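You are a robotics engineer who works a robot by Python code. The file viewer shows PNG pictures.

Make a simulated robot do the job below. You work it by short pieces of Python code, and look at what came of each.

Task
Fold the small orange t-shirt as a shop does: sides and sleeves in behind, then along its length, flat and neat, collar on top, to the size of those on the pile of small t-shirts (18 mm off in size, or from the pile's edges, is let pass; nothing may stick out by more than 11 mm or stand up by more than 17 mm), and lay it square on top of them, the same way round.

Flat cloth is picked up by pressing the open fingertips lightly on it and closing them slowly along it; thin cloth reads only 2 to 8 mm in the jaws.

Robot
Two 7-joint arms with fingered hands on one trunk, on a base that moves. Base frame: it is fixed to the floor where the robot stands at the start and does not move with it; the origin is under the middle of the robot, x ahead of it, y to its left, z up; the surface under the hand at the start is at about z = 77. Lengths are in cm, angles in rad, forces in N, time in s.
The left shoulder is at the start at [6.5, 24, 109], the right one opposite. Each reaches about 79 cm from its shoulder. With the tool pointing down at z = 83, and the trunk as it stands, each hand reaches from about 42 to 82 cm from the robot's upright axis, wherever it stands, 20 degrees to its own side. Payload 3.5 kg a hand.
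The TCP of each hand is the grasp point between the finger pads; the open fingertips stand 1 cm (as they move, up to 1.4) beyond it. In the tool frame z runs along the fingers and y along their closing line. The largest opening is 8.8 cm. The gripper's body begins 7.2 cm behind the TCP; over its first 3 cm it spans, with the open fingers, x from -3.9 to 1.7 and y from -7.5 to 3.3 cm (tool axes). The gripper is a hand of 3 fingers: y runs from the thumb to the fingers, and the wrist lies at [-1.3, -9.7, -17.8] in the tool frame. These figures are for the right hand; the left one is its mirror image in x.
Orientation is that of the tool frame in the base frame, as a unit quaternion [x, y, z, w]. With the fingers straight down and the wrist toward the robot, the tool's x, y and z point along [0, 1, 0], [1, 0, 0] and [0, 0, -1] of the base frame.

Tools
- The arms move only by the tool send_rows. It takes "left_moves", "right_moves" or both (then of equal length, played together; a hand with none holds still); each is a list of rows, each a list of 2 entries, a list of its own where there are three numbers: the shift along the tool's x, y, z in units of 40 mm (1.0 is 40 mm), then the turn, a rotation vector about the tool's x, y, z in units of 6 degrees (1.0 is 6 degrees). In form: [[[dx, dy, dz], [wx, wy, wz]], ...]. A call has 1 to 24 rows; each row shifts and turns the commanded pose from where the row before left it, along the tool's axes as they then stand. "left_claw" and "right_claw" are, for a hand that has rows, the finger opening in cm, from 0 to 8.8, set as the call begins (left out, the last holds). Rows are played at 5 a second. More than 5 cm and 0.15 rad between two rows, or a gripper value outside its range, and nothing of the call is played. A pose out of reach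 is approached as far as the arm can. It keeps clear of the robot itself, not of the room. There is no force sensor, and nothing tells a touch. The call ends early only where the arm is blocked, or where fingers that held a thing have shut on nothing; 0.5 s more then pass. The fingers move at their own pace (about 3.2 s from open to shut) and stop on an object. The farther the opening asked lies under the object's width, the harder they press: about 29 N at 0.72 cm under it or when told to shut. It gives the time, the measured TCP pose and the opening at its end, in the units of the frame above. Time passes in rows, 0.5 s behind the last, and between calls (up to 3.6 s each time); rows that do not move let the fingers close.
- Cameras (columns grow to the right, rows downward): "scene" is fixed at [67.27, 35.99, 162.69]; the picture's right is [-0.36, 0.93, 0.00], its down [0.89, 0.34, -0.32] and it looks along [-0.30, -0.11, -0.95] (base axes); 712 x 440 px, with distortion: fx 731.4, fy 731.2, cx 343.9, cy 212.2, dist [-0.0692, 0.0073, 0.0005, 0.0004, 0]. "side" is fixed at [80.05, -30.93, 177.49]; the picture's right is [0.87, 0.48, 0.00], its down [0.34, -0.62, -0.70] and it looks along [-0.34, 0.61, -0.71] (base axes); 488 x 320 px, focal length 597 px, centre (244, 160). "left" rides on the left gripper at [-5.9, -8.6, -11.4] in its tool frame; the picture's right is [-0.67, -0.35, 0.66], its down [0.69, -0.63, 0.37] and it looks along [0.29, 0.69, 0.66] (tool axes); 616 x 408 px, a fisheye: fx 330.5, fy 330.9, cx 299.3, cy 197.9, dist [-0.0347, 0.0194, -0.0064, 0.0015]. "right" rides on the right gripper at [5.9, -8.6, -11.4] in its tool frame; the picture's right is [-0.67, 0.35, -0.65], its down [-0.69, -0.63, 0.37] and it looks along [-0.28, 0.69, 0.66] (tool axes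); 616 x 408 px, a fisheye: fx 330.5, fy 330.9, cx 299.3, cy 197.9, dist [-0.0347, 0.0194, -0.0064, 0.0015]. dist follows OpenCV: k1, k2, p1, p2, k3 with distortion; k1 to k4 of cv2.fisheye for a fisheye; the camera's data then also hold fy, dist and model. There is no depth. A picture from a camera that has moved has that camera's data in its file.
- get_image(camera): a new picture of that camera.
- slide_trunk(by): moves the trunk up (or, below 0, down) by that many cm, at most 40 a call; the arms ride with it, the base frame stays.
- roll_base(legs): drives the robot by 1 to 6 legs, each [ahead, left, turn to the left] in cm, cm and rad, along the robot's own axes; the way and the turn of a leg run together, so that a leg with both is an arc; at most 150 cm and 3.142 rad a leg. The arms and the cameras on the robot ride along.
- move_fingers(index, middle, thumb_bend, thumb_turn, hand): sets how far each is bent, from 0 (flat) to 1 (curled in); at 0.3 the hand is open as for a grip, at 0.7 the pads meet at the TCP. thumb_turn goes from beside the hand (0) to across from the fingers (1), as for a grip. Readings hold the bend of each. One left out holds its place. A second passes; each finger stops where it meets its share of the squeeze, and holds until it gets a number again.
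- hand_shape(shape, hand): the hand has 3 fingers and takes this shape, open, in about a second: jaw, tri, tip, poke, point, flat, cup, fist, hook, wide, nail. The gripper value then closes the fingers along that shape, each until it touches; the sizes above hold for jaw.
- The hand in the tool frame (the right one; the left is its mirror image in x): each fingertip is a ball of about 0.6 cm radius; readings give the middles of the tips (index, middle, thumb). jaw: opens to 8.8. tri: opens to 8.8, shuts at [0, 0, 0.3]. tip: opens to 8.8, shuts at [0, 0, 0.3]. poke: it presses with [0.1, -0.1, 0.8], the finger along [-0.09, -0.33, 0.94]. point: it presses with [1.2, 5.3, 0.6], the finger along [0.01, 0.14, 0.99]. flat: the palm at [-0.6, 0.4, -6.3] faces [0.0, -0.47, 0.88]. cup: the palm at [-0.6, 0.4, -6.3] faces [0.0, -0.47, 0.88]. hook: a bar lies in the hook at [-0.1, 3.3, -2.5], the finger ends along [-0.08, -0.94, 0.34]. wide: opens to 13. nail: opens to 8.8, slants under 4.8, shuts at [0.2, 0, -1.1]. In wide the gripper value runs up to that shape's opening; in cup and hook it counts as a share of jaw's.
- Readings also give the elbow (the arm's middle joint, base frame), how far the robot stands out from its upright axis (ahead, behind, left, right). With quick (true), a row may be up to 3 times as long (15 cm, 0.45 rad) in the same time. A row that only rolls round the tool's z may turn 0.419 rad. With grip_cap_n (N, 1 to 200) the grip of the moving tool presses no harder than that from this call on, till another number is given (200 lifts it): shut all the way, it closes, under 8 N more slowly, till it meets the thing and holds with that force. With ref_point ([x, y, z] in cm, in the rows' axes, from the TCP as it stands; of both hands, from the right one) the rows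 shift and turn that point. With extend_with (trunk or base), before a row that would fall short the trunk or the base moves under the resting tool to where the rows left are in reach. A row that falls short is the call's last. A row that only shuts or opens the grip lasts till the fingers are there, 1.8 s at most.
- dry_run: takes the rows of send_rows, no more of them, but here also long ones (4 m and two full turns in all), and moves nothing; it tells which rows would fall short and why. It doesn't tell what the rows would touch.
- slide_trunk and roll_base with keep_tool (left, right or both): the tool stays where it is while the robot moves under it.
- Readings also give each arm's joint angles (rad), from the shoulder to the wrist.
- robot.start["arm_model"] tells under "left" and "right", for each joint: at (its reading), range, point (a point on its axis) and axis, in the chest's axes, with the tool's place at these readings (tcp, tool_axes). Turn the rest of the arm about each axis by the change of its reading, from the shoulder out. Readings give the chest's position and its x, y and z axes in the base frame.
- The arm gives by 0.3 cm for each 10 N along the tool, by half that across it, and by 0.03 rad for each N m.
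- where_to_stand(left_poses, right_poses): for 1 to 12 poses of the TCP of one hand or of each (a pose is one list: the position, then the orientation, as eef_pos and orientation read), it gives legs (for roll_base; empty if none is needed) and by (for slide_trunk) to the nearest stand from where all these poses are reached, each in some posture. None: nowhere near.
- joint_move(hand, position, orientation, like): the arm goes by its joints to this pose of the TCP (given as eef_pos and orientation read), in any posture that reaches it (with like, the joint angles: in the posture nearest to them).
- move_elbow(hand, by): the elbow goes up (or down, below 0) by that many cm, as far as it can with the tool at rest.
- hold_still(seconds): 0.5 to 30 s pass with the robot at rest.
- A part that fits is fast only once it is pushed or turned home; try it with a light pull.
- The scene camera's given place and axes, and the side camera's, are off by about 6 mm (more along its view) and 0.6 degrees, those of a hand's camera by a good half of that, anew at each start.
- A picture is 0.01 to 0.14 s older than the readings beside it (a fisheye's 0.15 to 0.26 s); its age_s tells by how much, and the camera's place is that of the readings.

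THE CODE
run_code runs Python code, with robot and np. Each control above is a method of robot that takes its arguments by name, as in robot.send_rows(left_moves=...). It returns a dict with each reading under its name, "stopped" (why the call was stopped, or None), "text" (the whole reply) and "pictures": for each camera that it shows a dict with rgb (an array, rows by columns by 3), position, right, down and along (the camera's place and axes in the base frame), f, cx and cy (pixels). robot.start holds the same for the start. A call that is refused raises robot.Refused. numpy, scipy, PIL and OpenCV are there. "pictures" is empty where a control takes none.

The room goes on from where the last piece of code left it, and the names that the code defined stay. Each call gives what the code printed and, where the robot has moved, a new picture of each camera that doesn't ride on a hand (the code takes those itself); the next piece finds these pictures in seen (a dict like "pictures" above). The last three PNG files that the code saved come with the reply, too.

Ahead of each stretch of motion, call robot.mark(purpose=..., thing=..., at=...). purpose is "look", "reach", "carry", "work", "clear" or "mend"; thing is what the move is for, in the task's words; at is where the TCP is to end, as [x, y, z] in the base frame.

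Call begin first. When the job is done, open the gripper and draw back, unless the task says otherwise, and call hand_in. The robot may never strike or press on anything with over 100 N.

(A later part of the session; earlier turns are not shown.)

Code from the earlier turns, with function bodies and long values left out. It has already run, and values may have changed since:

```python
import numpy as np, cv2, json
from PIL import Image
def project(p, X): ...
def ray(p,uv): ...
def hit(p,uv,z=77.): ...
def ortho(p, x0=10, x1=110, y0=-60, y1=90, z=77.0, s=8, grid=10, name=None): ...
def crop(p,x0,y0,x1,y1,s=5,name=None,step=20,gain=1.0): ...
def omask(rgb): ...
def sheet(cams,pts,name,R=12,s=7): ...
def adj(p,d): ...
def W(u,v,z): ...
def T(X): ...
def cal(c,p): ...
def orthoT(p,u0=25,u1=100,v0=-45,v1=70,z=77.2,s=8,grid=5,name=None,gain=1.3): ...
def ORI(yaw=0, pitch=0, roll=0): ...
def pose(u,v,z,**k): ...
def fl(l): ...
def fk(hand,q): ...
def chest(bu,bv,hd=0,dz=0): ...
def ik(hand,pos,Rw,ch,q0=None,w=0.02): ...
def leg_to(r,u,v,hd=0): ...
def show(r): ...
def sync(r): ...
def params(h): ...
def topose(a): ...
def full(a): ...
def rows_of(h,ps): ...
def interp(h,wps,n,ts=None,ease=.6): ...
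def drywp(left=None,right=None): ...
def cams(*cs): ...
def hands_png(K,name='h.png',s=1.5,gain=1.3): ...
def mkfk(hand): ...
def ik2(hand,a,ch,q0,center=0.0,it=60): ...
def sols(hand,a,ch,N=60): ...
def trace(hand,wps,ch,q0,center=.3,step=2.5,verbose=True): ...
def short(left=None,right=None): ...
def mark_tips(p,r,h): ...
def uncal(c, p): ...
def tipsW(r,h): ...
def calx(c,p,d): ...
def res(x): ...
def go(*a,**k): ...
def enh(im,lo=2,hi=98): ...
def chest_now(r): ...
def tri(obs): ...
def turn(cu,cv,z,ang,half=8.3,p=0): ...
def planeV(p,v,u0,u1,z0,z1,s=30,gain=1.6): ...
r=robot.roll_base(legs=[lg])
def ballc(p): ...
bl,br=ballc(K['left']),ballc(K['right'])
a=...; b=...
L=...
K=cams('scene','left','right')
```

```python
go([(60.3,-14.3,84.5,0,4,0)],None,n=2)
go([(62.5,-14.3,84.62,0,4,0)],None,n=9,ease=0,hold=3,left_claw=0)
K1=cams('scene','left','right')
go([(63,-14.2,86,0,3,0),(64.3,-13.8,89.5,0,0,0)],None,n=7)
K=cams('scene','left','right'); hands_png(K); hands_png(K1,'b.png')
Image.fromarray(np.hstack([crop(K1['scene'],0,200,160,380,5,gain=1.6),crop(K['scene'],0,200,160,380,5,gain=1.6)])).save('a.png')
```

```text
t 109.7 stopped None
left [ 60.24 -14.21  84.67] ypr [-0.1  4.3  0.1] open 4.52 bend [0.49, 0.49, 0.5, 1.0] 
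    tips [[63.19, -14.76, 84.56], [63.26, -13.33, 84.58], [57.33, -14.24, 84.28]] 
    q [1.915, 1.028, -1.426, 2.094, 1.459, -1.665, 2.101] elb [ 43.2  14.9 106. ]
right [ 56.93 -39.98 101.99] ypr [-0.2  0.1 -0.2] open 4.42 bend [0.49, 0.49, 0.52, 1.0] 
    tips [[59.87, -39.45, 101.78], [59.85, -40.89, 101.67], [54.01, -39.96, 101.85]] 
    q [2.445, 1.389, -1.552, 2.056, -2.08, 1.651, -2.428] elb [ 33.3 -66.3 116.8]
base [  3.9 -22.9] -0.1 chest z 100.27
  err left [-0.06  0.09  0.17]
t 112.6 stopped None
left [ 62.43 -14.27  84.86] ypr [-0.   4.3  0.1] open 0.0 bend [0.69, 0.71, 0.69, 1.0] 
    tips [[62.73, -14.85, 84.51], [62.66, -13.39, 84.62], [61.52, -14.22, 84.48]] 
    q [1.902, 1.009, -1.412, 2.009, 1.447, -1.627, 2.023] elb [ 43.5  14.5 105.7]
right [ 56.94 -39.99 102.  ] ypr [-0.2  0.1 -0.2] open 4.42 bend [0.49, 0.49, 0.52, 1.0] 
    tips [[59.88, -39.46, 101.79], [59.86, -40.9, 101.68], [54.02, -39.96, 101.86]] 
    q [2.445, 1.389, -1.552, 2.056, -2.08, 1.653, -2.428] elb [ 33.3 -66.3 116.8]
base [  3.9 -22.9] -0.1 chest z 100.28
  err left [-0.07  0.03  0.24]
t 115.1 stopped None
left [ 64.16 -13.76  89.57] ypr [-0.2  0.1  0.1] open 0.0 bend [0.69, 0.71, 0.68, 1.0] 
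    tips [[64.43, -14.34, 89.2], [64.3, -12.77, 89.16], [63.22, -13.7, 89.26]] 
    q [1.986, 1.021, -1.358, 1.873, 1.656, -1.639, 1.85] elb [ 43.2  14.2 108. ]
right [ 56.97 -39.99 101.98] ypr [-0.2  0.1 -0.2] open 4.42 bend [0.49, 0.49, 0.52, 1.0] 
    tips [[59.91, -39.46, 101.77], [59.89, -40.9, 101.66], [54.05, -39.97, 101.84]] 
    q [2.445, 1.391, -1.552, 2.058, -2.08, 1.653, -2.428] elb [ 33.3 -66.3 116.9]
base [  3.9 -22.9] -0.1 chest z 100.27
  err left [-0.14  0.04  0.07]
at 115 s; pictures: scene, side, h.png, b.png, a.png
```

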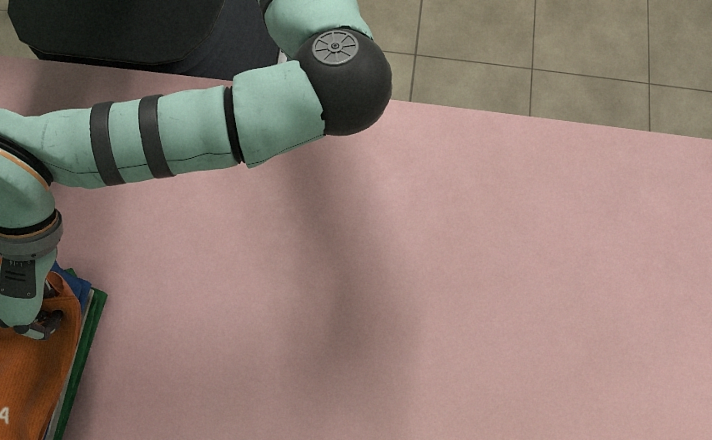

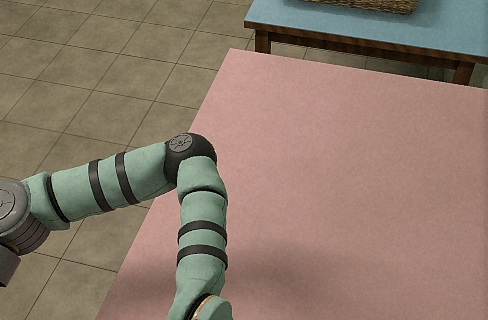

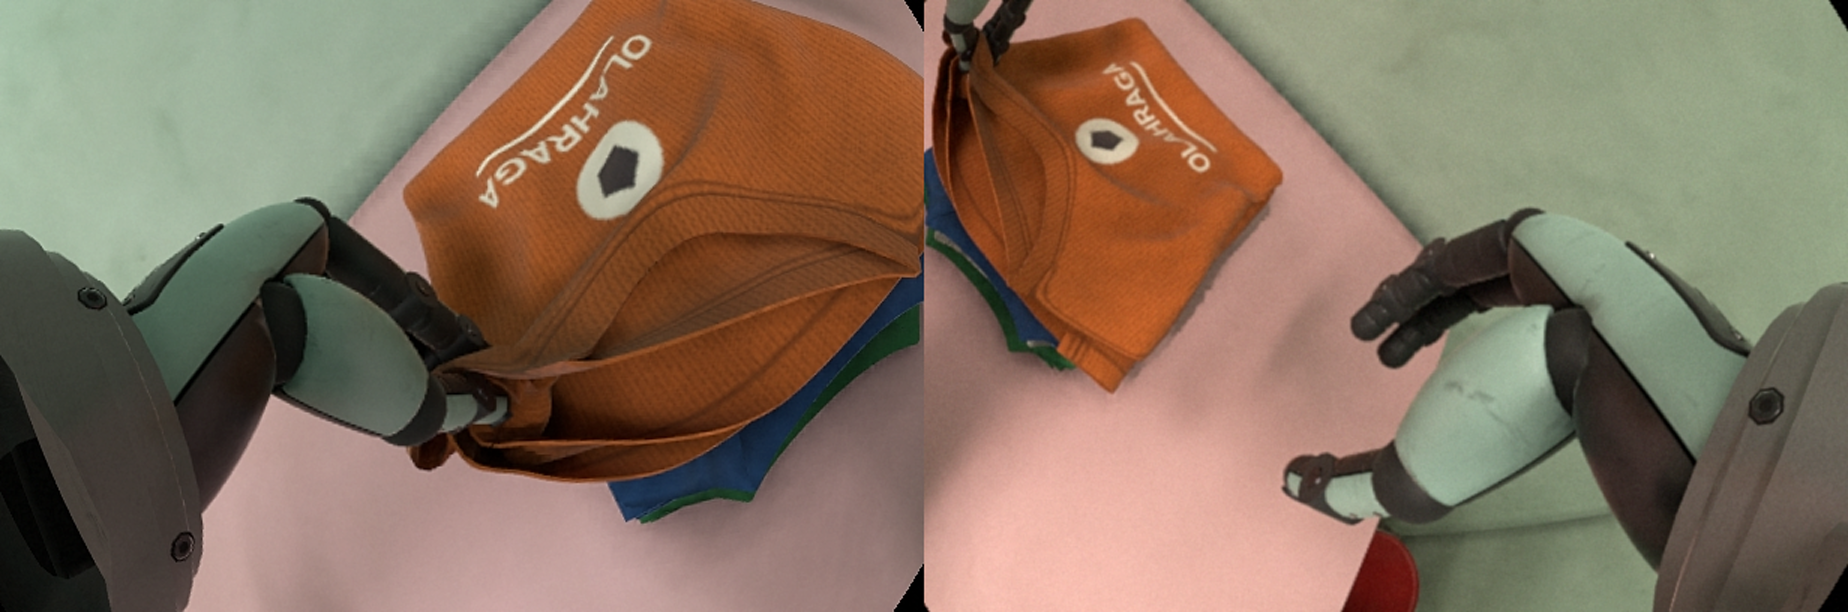

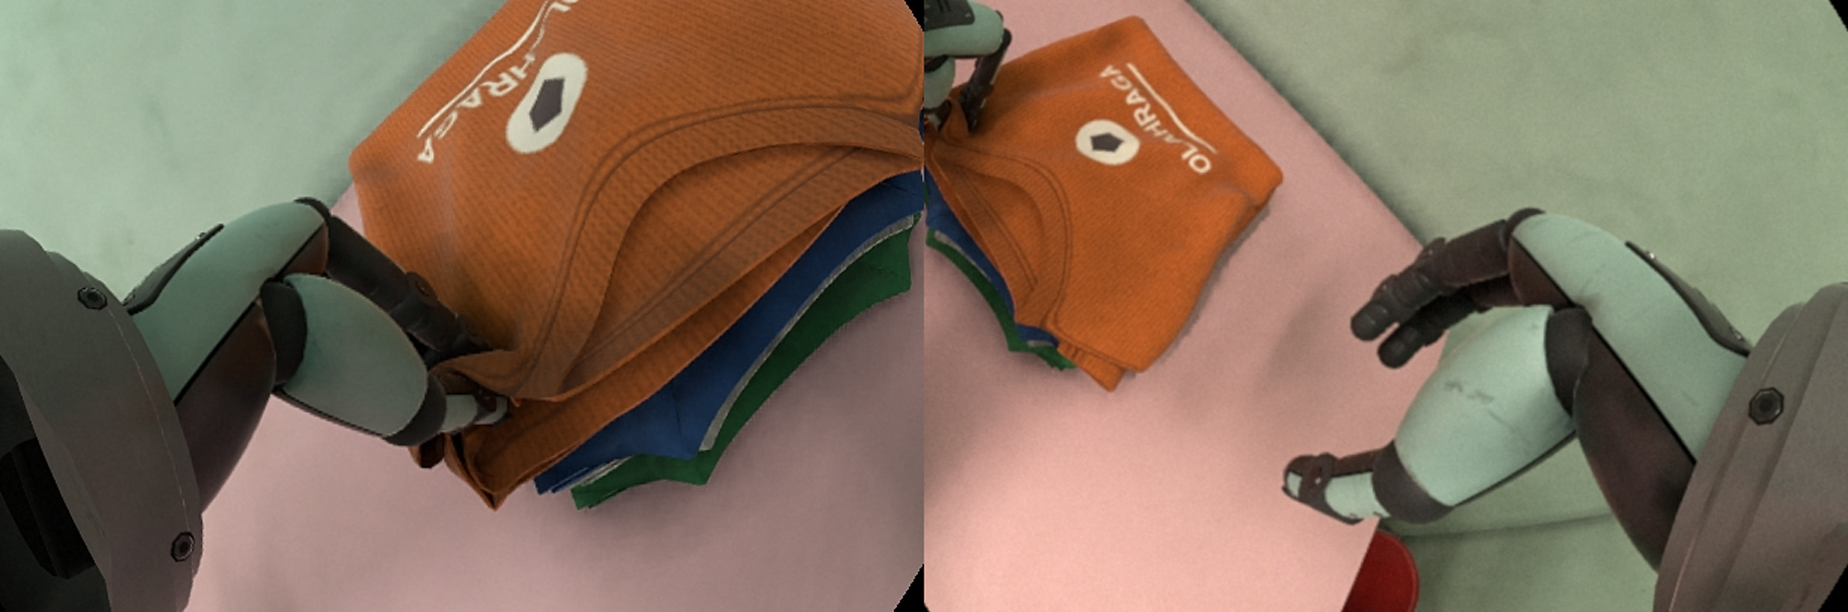

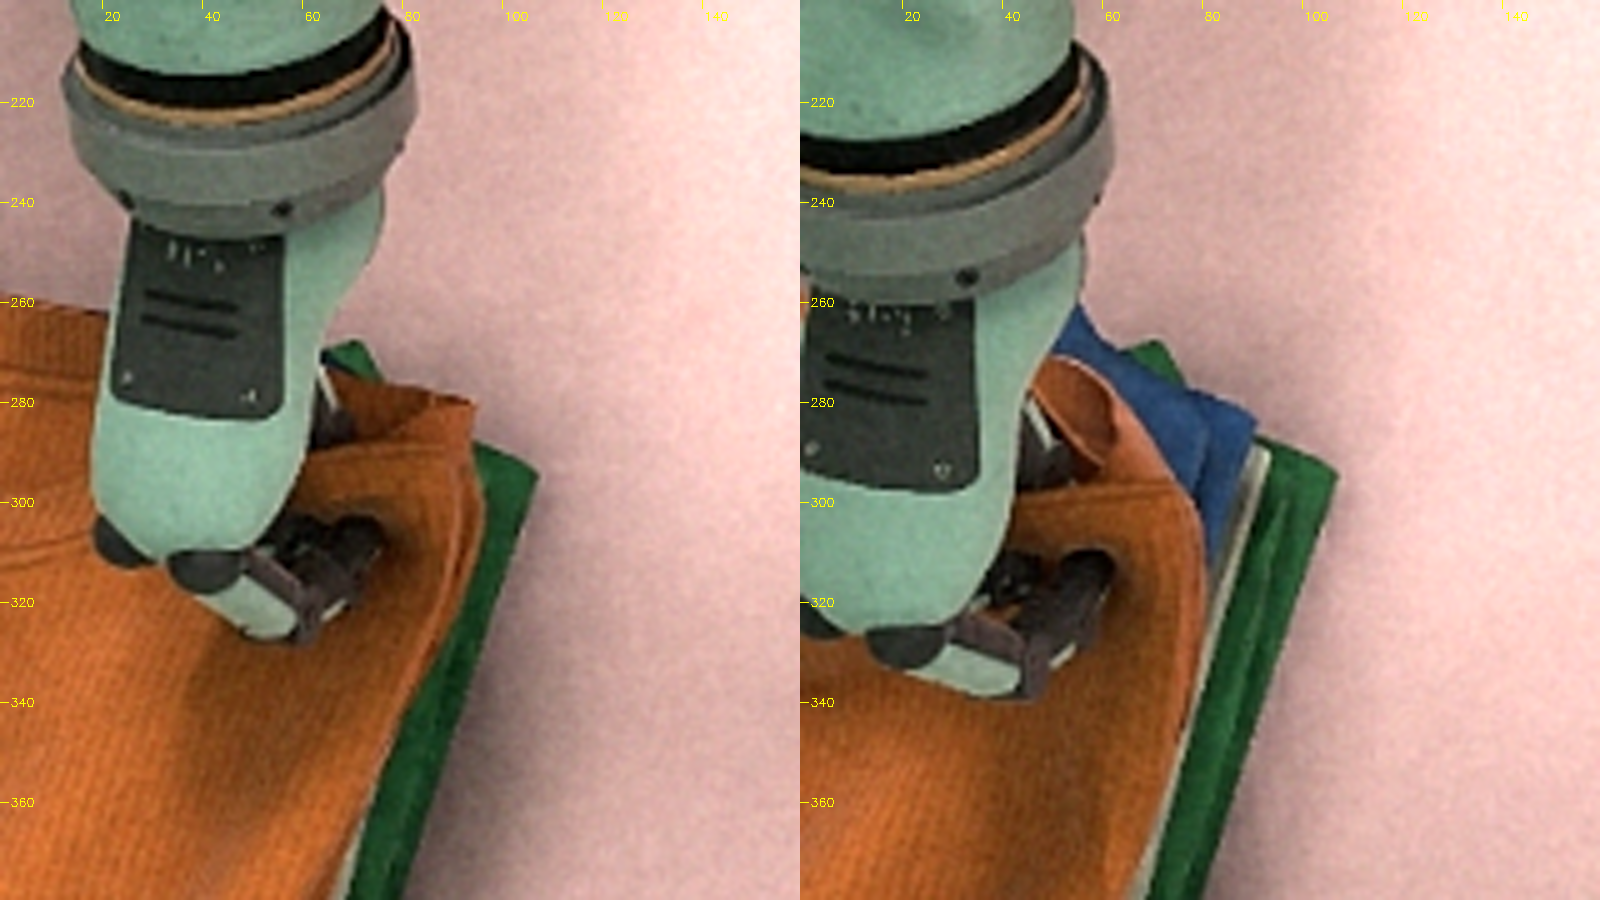

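```python
L=[(67,-13.5,93,0,0,0),(71,-13,96.5,-10,0,0)]
Rr=[(56,-37,99,0,0,0),(55,-33,96,0,0,0)]
d=go(L,Rr,n=10,dry=True)
if 'every row' in d['text']:
    go(L,Rr,n=10)
    K=cams('scene','left','right'); hands_png(K)
    crop(K['scene'],0,200,180,440,4,'a.png',gain=1.6)
```

```text
every row is in reach
left fingertips at the last pose, as now bent (base frame): [[72.3, 3.5, 96.1], [72.0, 5.0, 96.1], [71.0, 3.9, 96.2]]
right fingertips at the last pose, as now bent (base frame): [[63.9, -18.0, 95.7], [64.2, -19.4, 95.7], [58.3, -19.9, 95.8]]
t 117.8 stopped None
left [ 70.93 -12.95  96.56] ypr [-10.    0.    0.2] open 0.0 bend [0.69, 0.71, 0.68, 1.0] 
    tips [[71.09, -13.56, 96.19], [71.24, -11.99, 96.15], [70.01, -12.73, 96.25]] 
    q [2.016, 0.955, -1.223, 1.491, 1.78, -1.578, 1.323] elb [ 43.9  12.3 108.8]
right [ 55.   -32.9   95.96] ypr [-0.2  0.1 -0.2] open 4.42 bend [0.49, 0.49, 0.52, 1.0] 
    tips [[57.94, -32.37, 95.75], [57.92, -33.81, 95.64], [52.08, -32.87, 95.82]] 
    q [2.37, 1.183, -1.553, 2.168, -2.213, 1.646, -2.101] elb [ 37.9 -61.9 116.6]
base [  3.9 -22.9] -0.1 chest z 100.27
  err left [-0.07  0.05  0.06]
  err right [-0.    0.1  -0.04]
at 118 s; pictures: scene, side, h.png, a.png
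```

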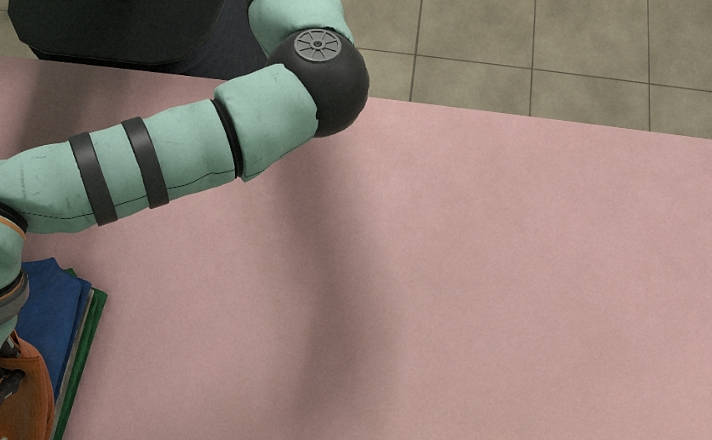

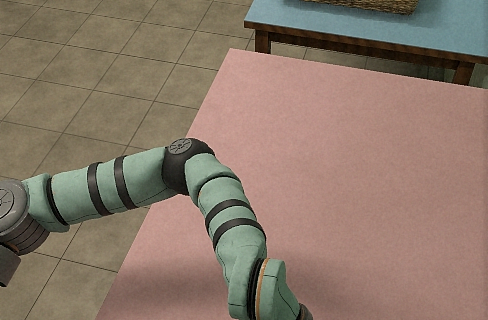

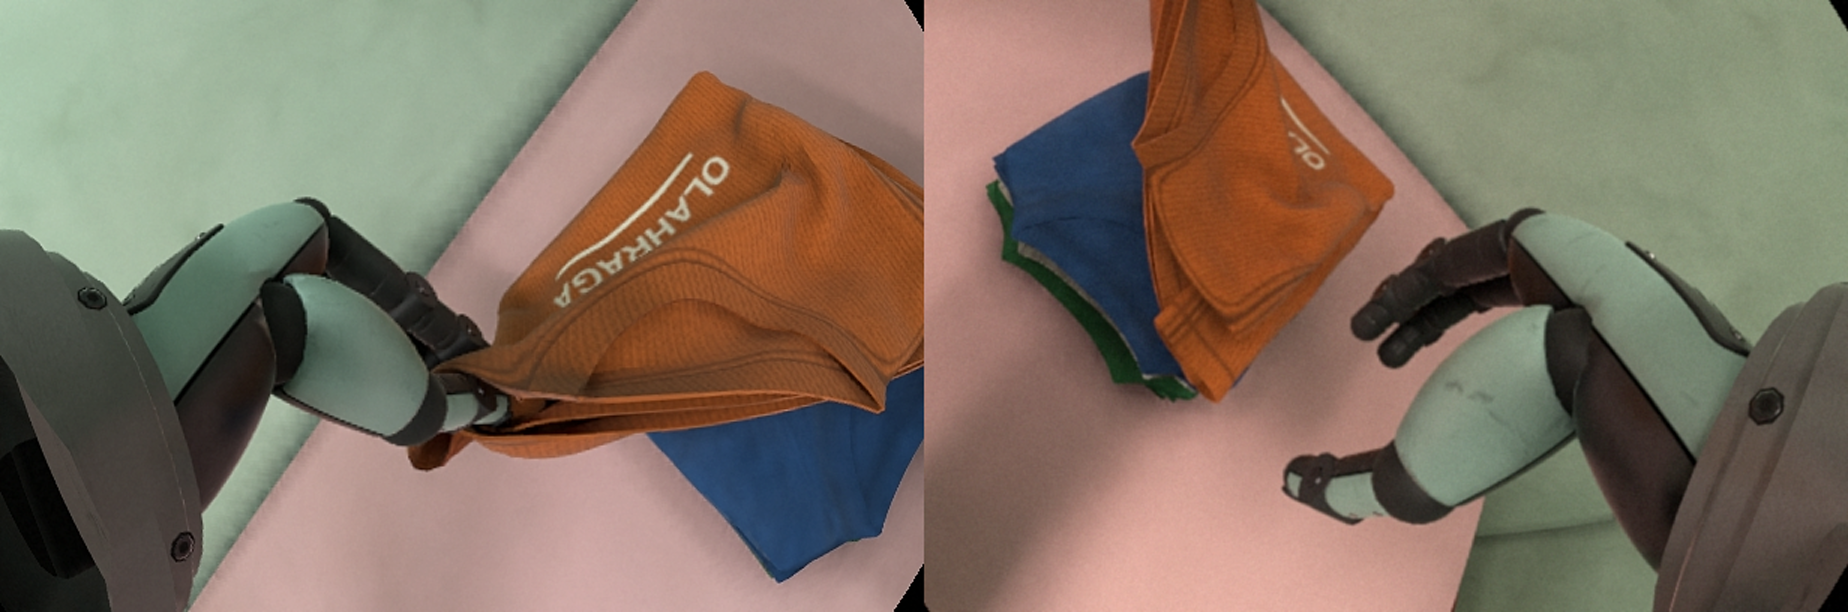

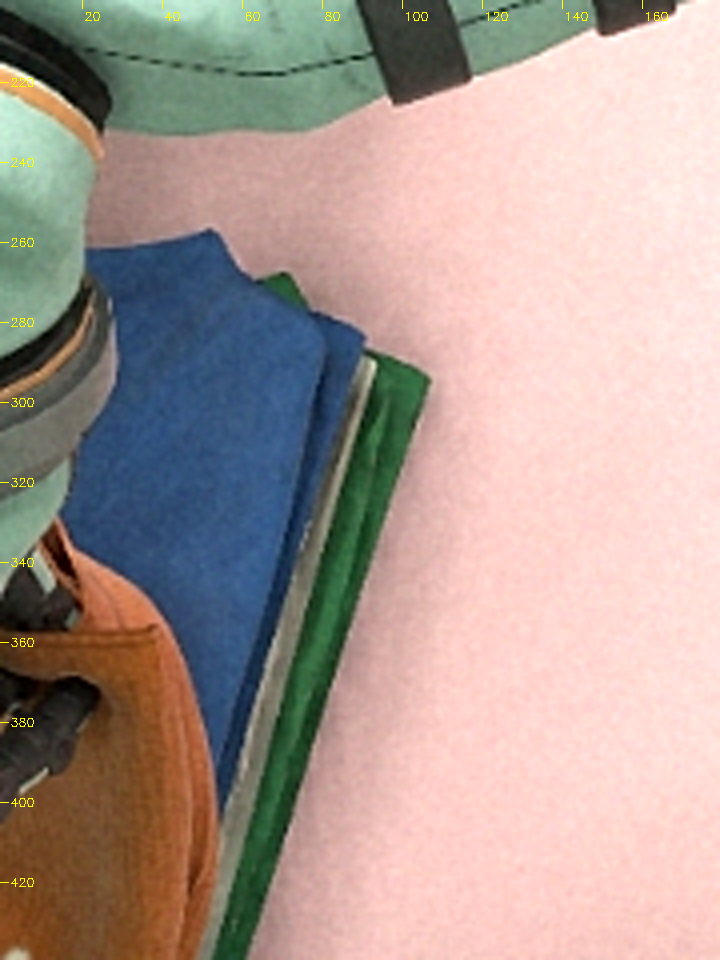

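```python
import inspect
K=cams()
show(r)
hands_png(K,'h.png',s=1.6)
Image.fromarray(cv2.resize(K['scene']['rgb'],None,fx=2,fy=2,interpolation=cv2.INTER_CUBIC)).save('sc.png')
Image.fromarray(cv2.resize(K['side']['rgb'],None,fx=2,fy=2,interpolation=cv2.INTER_CUBIC)).save('sd.png')
```

```text
t 117.8 stopped None
left [ 70.93 -12.95  96.56] ypr [-10.    0.    0.2] open 0.0 bend [0.69, 0.71, 0.68, 1.0] 
    tips [[71.09, -13.56, 96.19], [71.24, -11.99, 96.15], [70.01, -12.73, 96.25]] 
    q [2.016, 0.955, -1.223, 1.491, 1.78, -1.578, 1.323] elb [ 43.9  12.3 108.8]
right [ 55.   -32.9   95.96] ypr [-0.2  0.1 -0.2] open 4.42 bend [0.49, 0.49, 0.52, 1.0] 
    tips [[57.94, -32.37, 95.75], [57.92, -33.81, 95.64], [52.08, -32.87, 95.82]] 
    q [2.37, 1.183, -1.553, 2.168, -2.213, 1.646, -2.101] elb [ 37.9 -61.9 116.6]
base [  3.9 -22.9] -0.1 chest z 100.27
at 118 s; pictures: h.png, sc.png, sd.png
```

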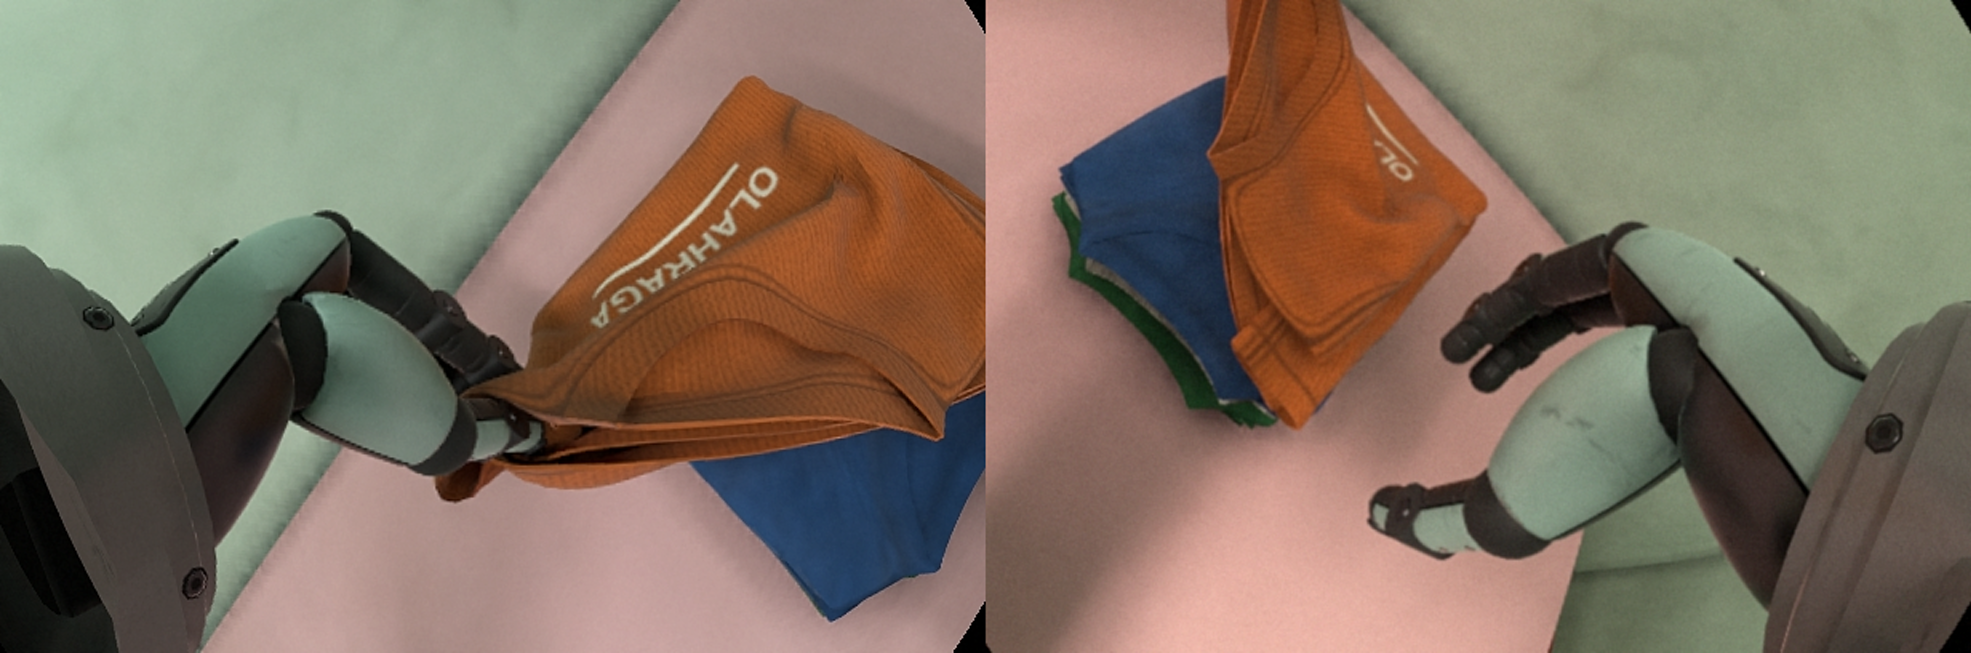

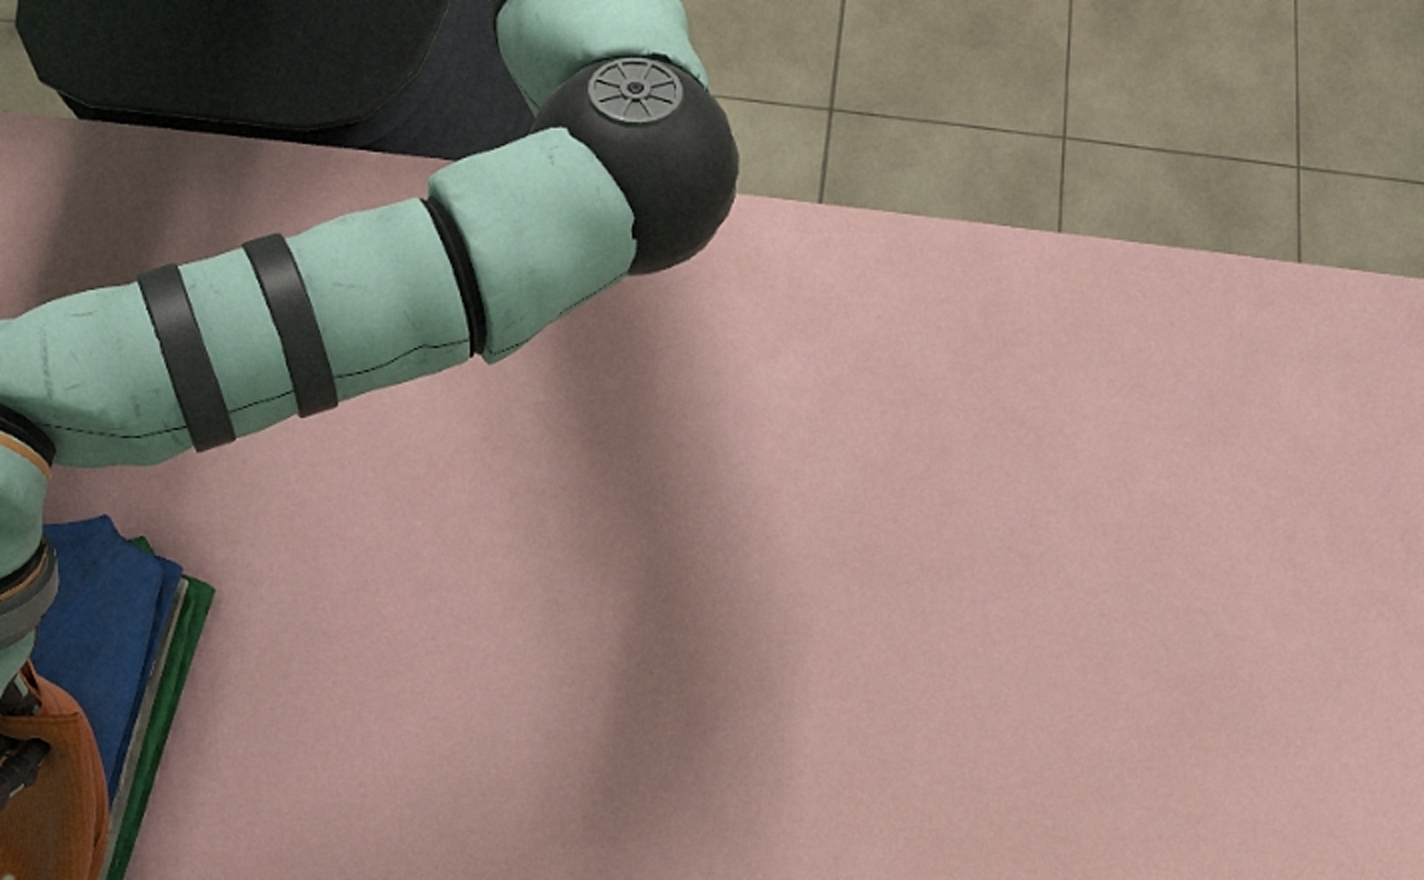

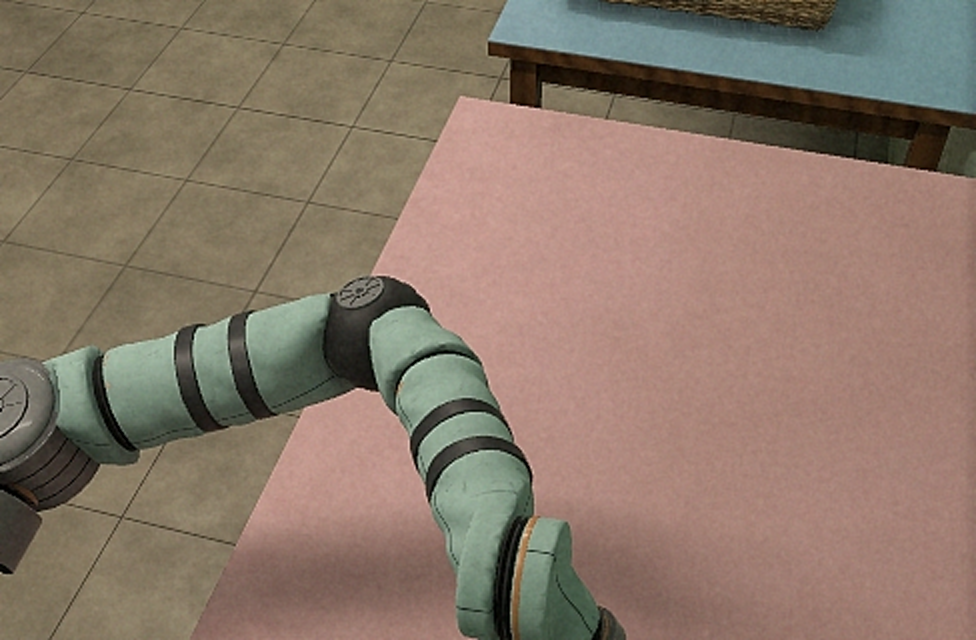

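```python
crop(K['right'],120,0,330,290,s=4,name='a.png',gain=1.5)
crop(K['left'],250,150,616,400,s=4,name='b.png',gain=1.6)
orthoT(K['right'],50,90,-42,-5,z=83.8,s=24,grid=2,name='c.png',gain=1.5)
```

```text
at 118 s; pictures: a.png, b.png, c.png
```

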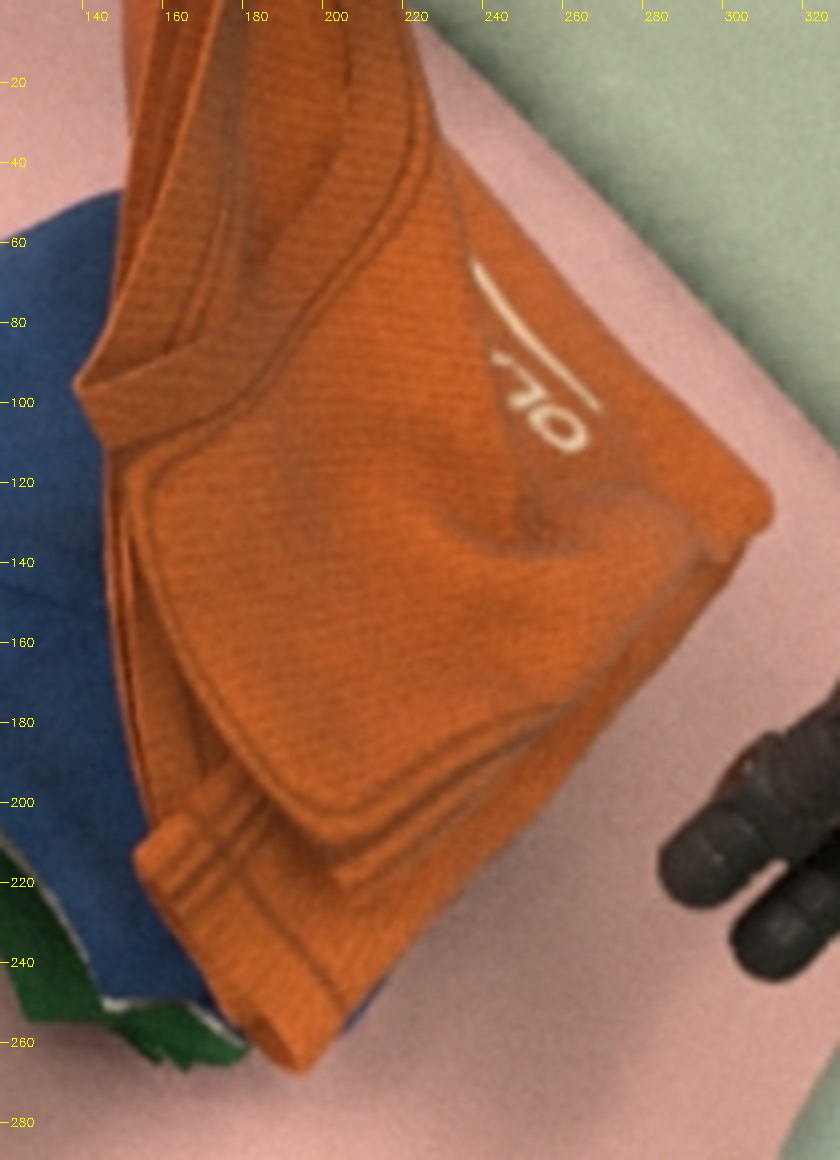

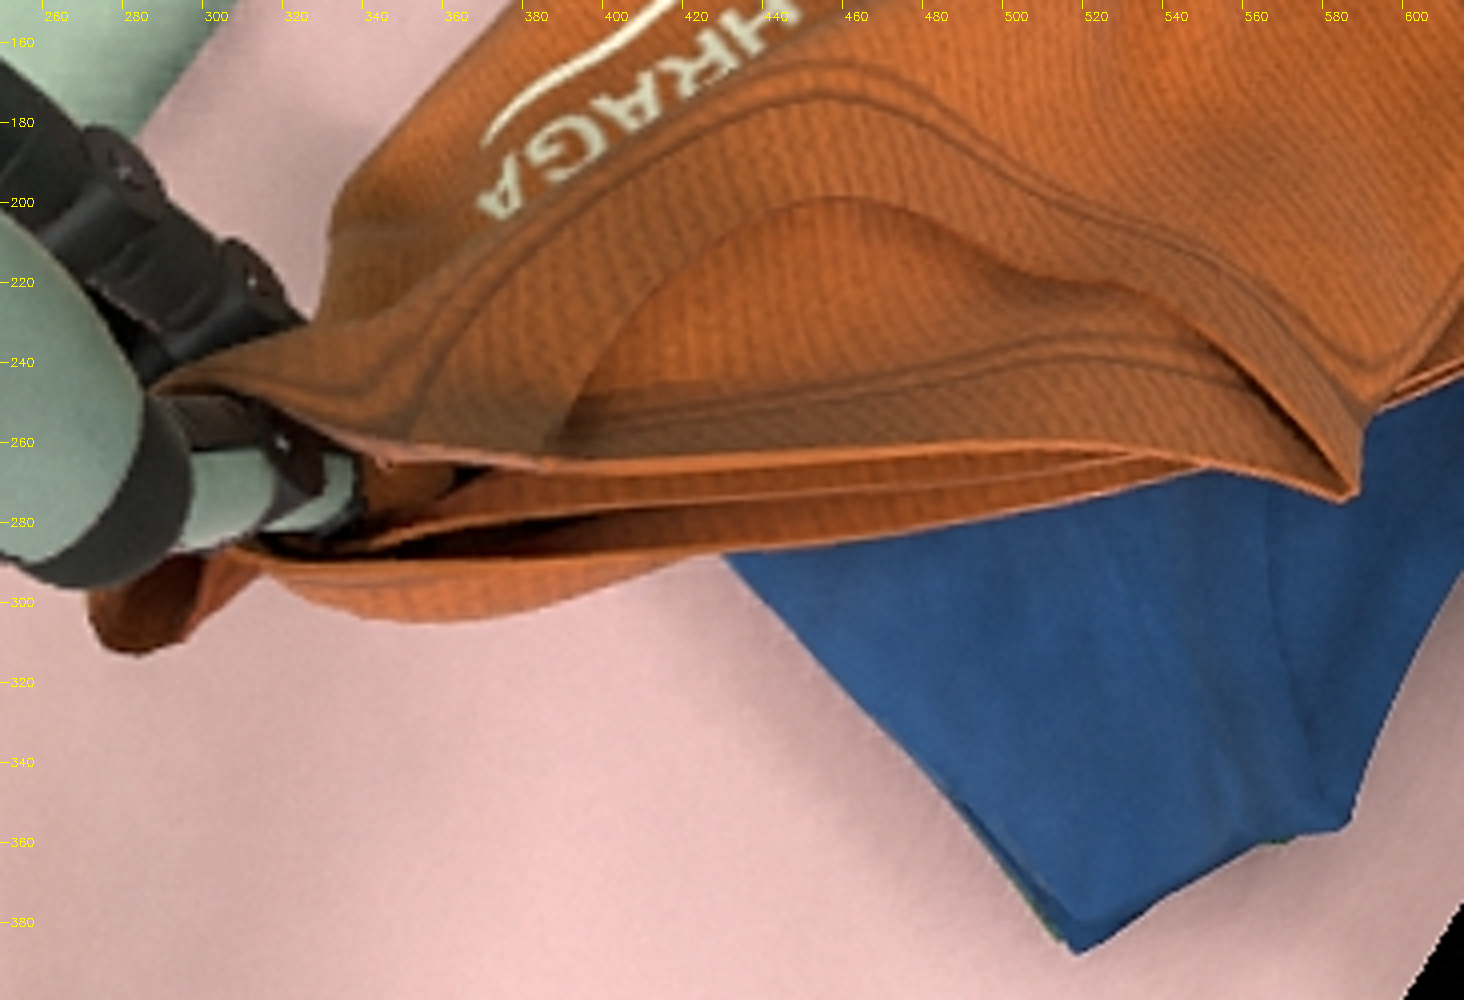

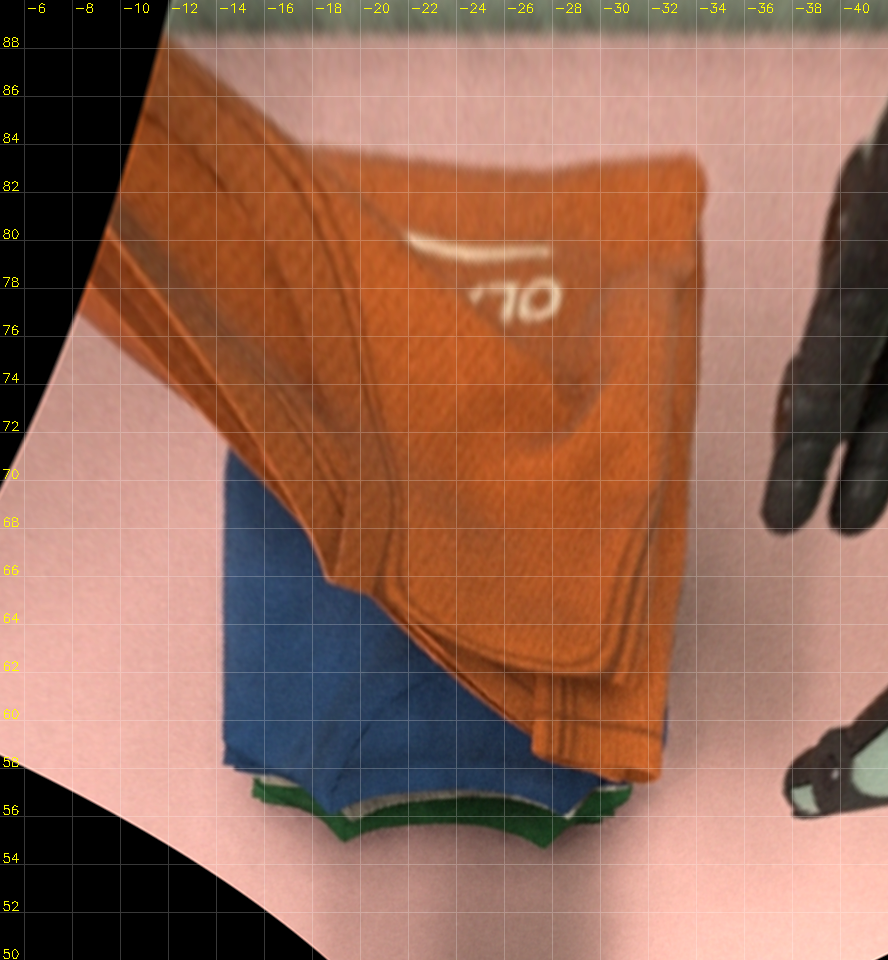

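```python
K0=K
print(T(K['right']['position']))
robot.mark(purpose='mend',thing='small orange t-shirt',at=[float(x) for x in W(59.1,-29.4,84.0)])
go(None,[(58.4,-29.7,87.6,0,0,0)],n=7,hold=1,right_claw=0)
K=cams('left','right')
crop(K['right'],170,100,400,340,s=4,name='a.png',gain=1.5)
orthoT(K['right'],52,72,-38,-18,z=83.5,s=40,grid=1,name='c.png',gain=1.5)
```

```text
[ 46.91305296 -27.02441817 107.15436932]
t 120.2 stopped None
left [ 70.9  -12.93  96.55] ypr [-10.    0.1   0.2] open 0.0 bend [0.69, 0.71, 0.68, 1.0] 
    tips [[71.07, -13.55, 96.18], [71.21, -11.98, 96.14], [69.98, -12.71, 96.24]] 
    q [2.016, 0.955, -1.223, 1.494, 1.778, -1.578, 1.326] elb [ 43.9  12.3 108.8]
right [ 58.4  -29.65  87.62] ypr [-0.2  0.1 -0.2] open 0.0 bend [0.68, 0.71, 0.7, 1.0] 
    tips [[58.78, -29.22, 87.16], [58.59, -30.63, 87.17], [57.81, -29.65, 87.35]] 
    q [2.201, 1.002, -1.628, 2.077, -2.4, 1.543, -1.937] elb [ 42.4 -58.1 112.6]
base [  3.9 -22.9] -0.1 chest z 100.27
  err right [0.   0.05 0.02]
at 120 s; pictures: scene, side, a.png, c.png
```

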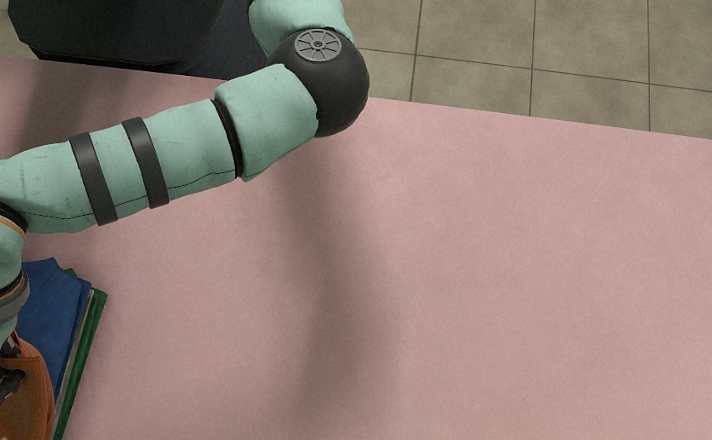

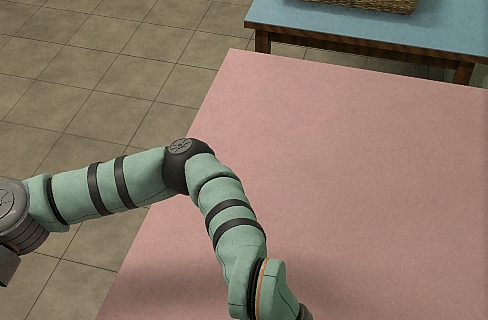

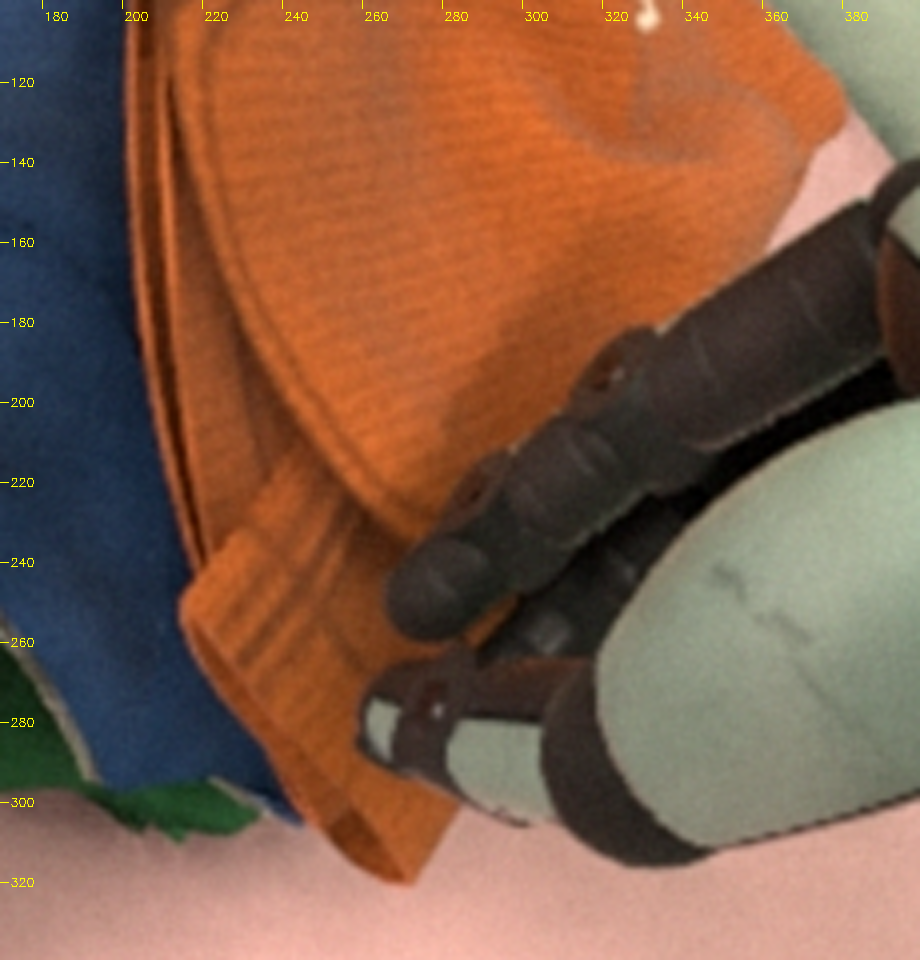

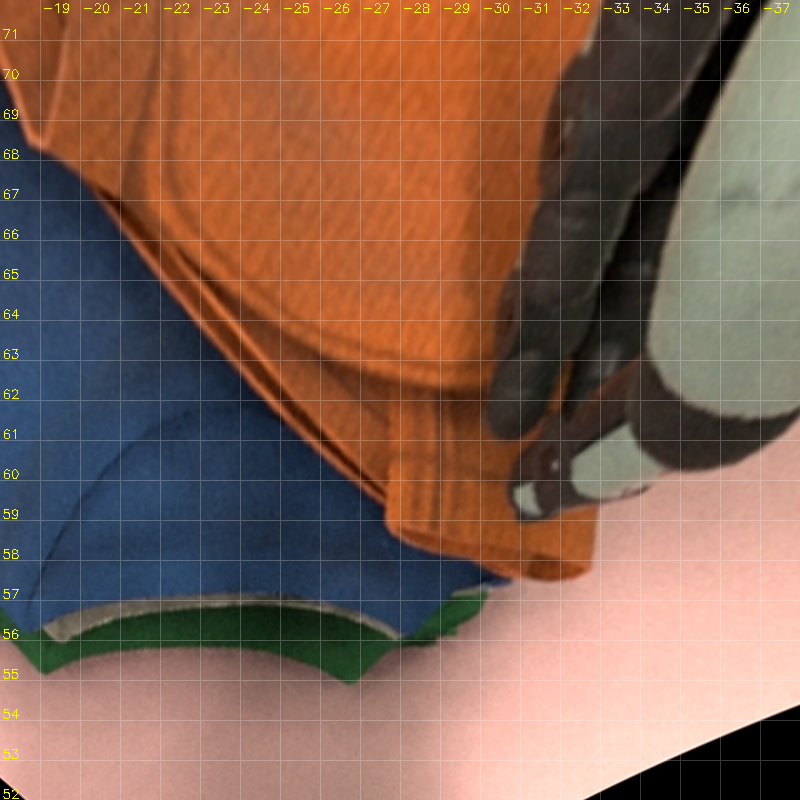

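```python
print('flap corner',tri([(K0['right'],(153,214)),(K['right'],(214.5,252))]))
print('fold corner',tri([(K0['right'],(195,267)),(K['right'],(272,320))]))
print('stitch cross',tri([(K0['right'],(176,210)),(K['right'],(246,247))]))
print('shoulder edge',tri([(K0['right'],(187,198)),(K['right'],(260,225))]))
```

```text
flap corner (array([ 57.8 , -27.23,  85.36]), [0.5, 0.7])
fold corner (array([ 57.47, -32.32,  84.17]), [0.3, 0.3])
stitch cross (array([ 59.14, -28.34,  85.64]), [1.6, 2.3])
shoulder edge (array([ 60.69, -28.38,  85.62]), [0.5, 0.7])
at 120 s; pictures: none, as the robot has not moved
```

```python
go(None,[(58.95,-29.9,83.8,0,0,0)],n=5,hold=1)
K=cams('left','right')
hands_png(K)
```

```text
t 121.8 stopped None
left [ 70.91 -12.94  96.51] ypr [-10.    0.1   0.2] open 0.0 bend [0.69, 0.71, 0.68, 1.0] 
    tips [[71.07, -13.56, 96.14], [71.22, -11.99, 96.1], [69.9, -12.86, 96.19]] 
    q [2.014, 0.953, -1.223, 1.489, 1.777, -1.576, 1.323] elb [ 44.   12.2 108.7]
right [ 59.03 -29.81  84.3 ] ypr [-0.2  0.5 -0.2] open 0.0 bend [0.72, 0.72, 0.71, 1.0] 
    tips [[58.81, -29.26, 84.2], [58.94, -30.86, 84.14], [59.34, -29.98, 84.36]] 
    q [2.133, 0.974, -1.663, 2.065, -2.48, 1.501, -1.885] elb [ 43.3 -57.9 110.7]
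base [  3.9 -22.9] -0.1 chest z 100.3
  err right [0.08 0.09 0.5 ]
at 122 s; pictures: scene, side, h.png
```

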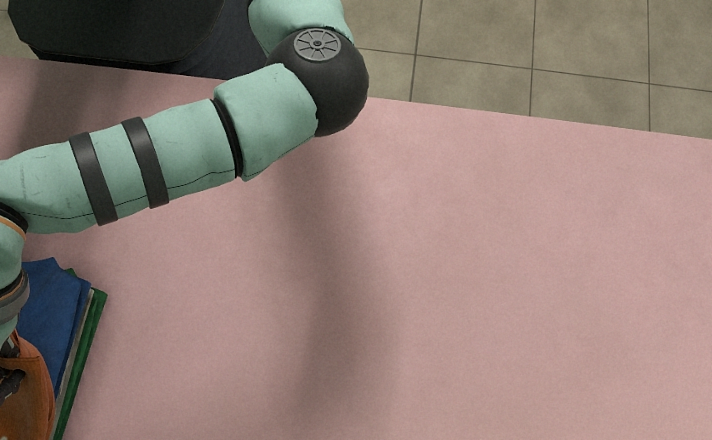

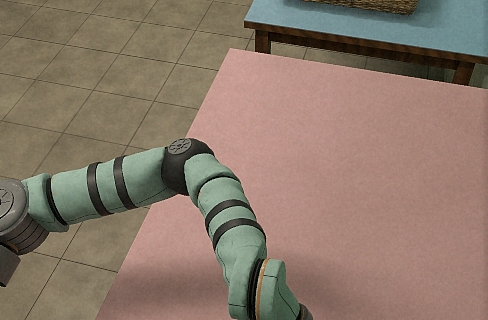

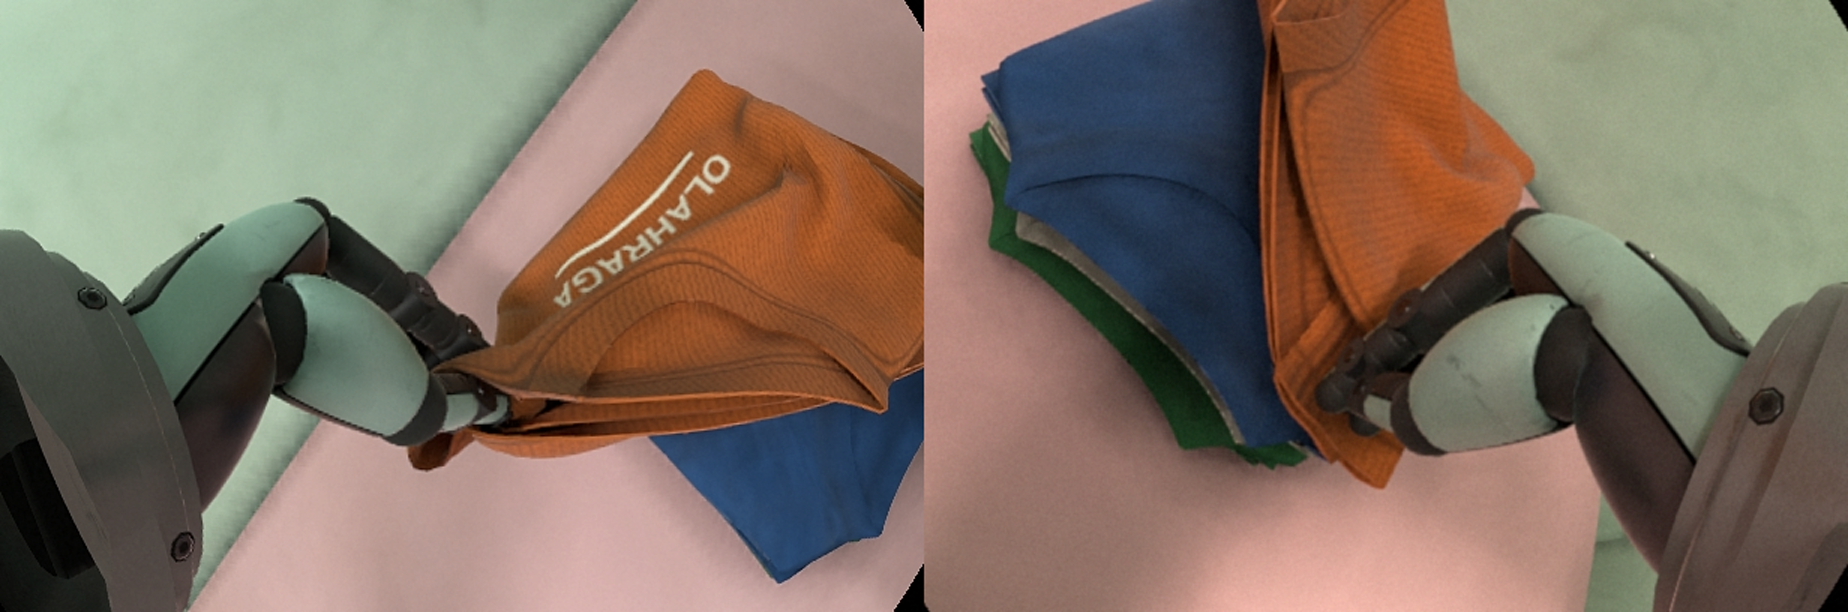

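```python
robot.mark(purpose='mend',thing='small orange t-shirt',at=[float(x) for x in W(69.5,-11.5,101.5)])
go([(69.5,-11.5,101.5,-10,0,0)],None,n=8,hold=1,grip_cap_n=3)
K=cams('left','right')
hands_png(K)
```

```text
t 124.2 stopped None
left [ 69.41 -11.45 101.51] ypr [-10.    0.1   0.2] open 0.0 bend [0.7, 0.71, 0.7, 1.0] 
    tips [[69.44, -11.96, 101.29], [69.65, -10.51, 101.03], [68.15, -11.24, 101.12]] 
    q [2.096, 1.009, -1.199, 1.494, 1.899, -1.672, 1.319] elb [ 42.7  13.1 111.1]
right [ 59.07 -29.79  84.28] ypr [-0.1  0.5 -0.2] open 0.0 bend [0.73, 0.73, 0.72, 1.0] 
    tips [[58.59, -29.38, 84.2], [58.88, -30.72, 84.1], [59.73, -29.87, 84.53]] 
    q [2.135, 0.974, -1.663, 2.065, -2.48, 1.501, -1.883] elb [ 43.3 -57.9 110.7]
base [  3.9 -22.9] -0.1 chest z 100.28
  err left [-0.09  0.05  0.01]
at 124 s; pictures: scene, side, h.png
```

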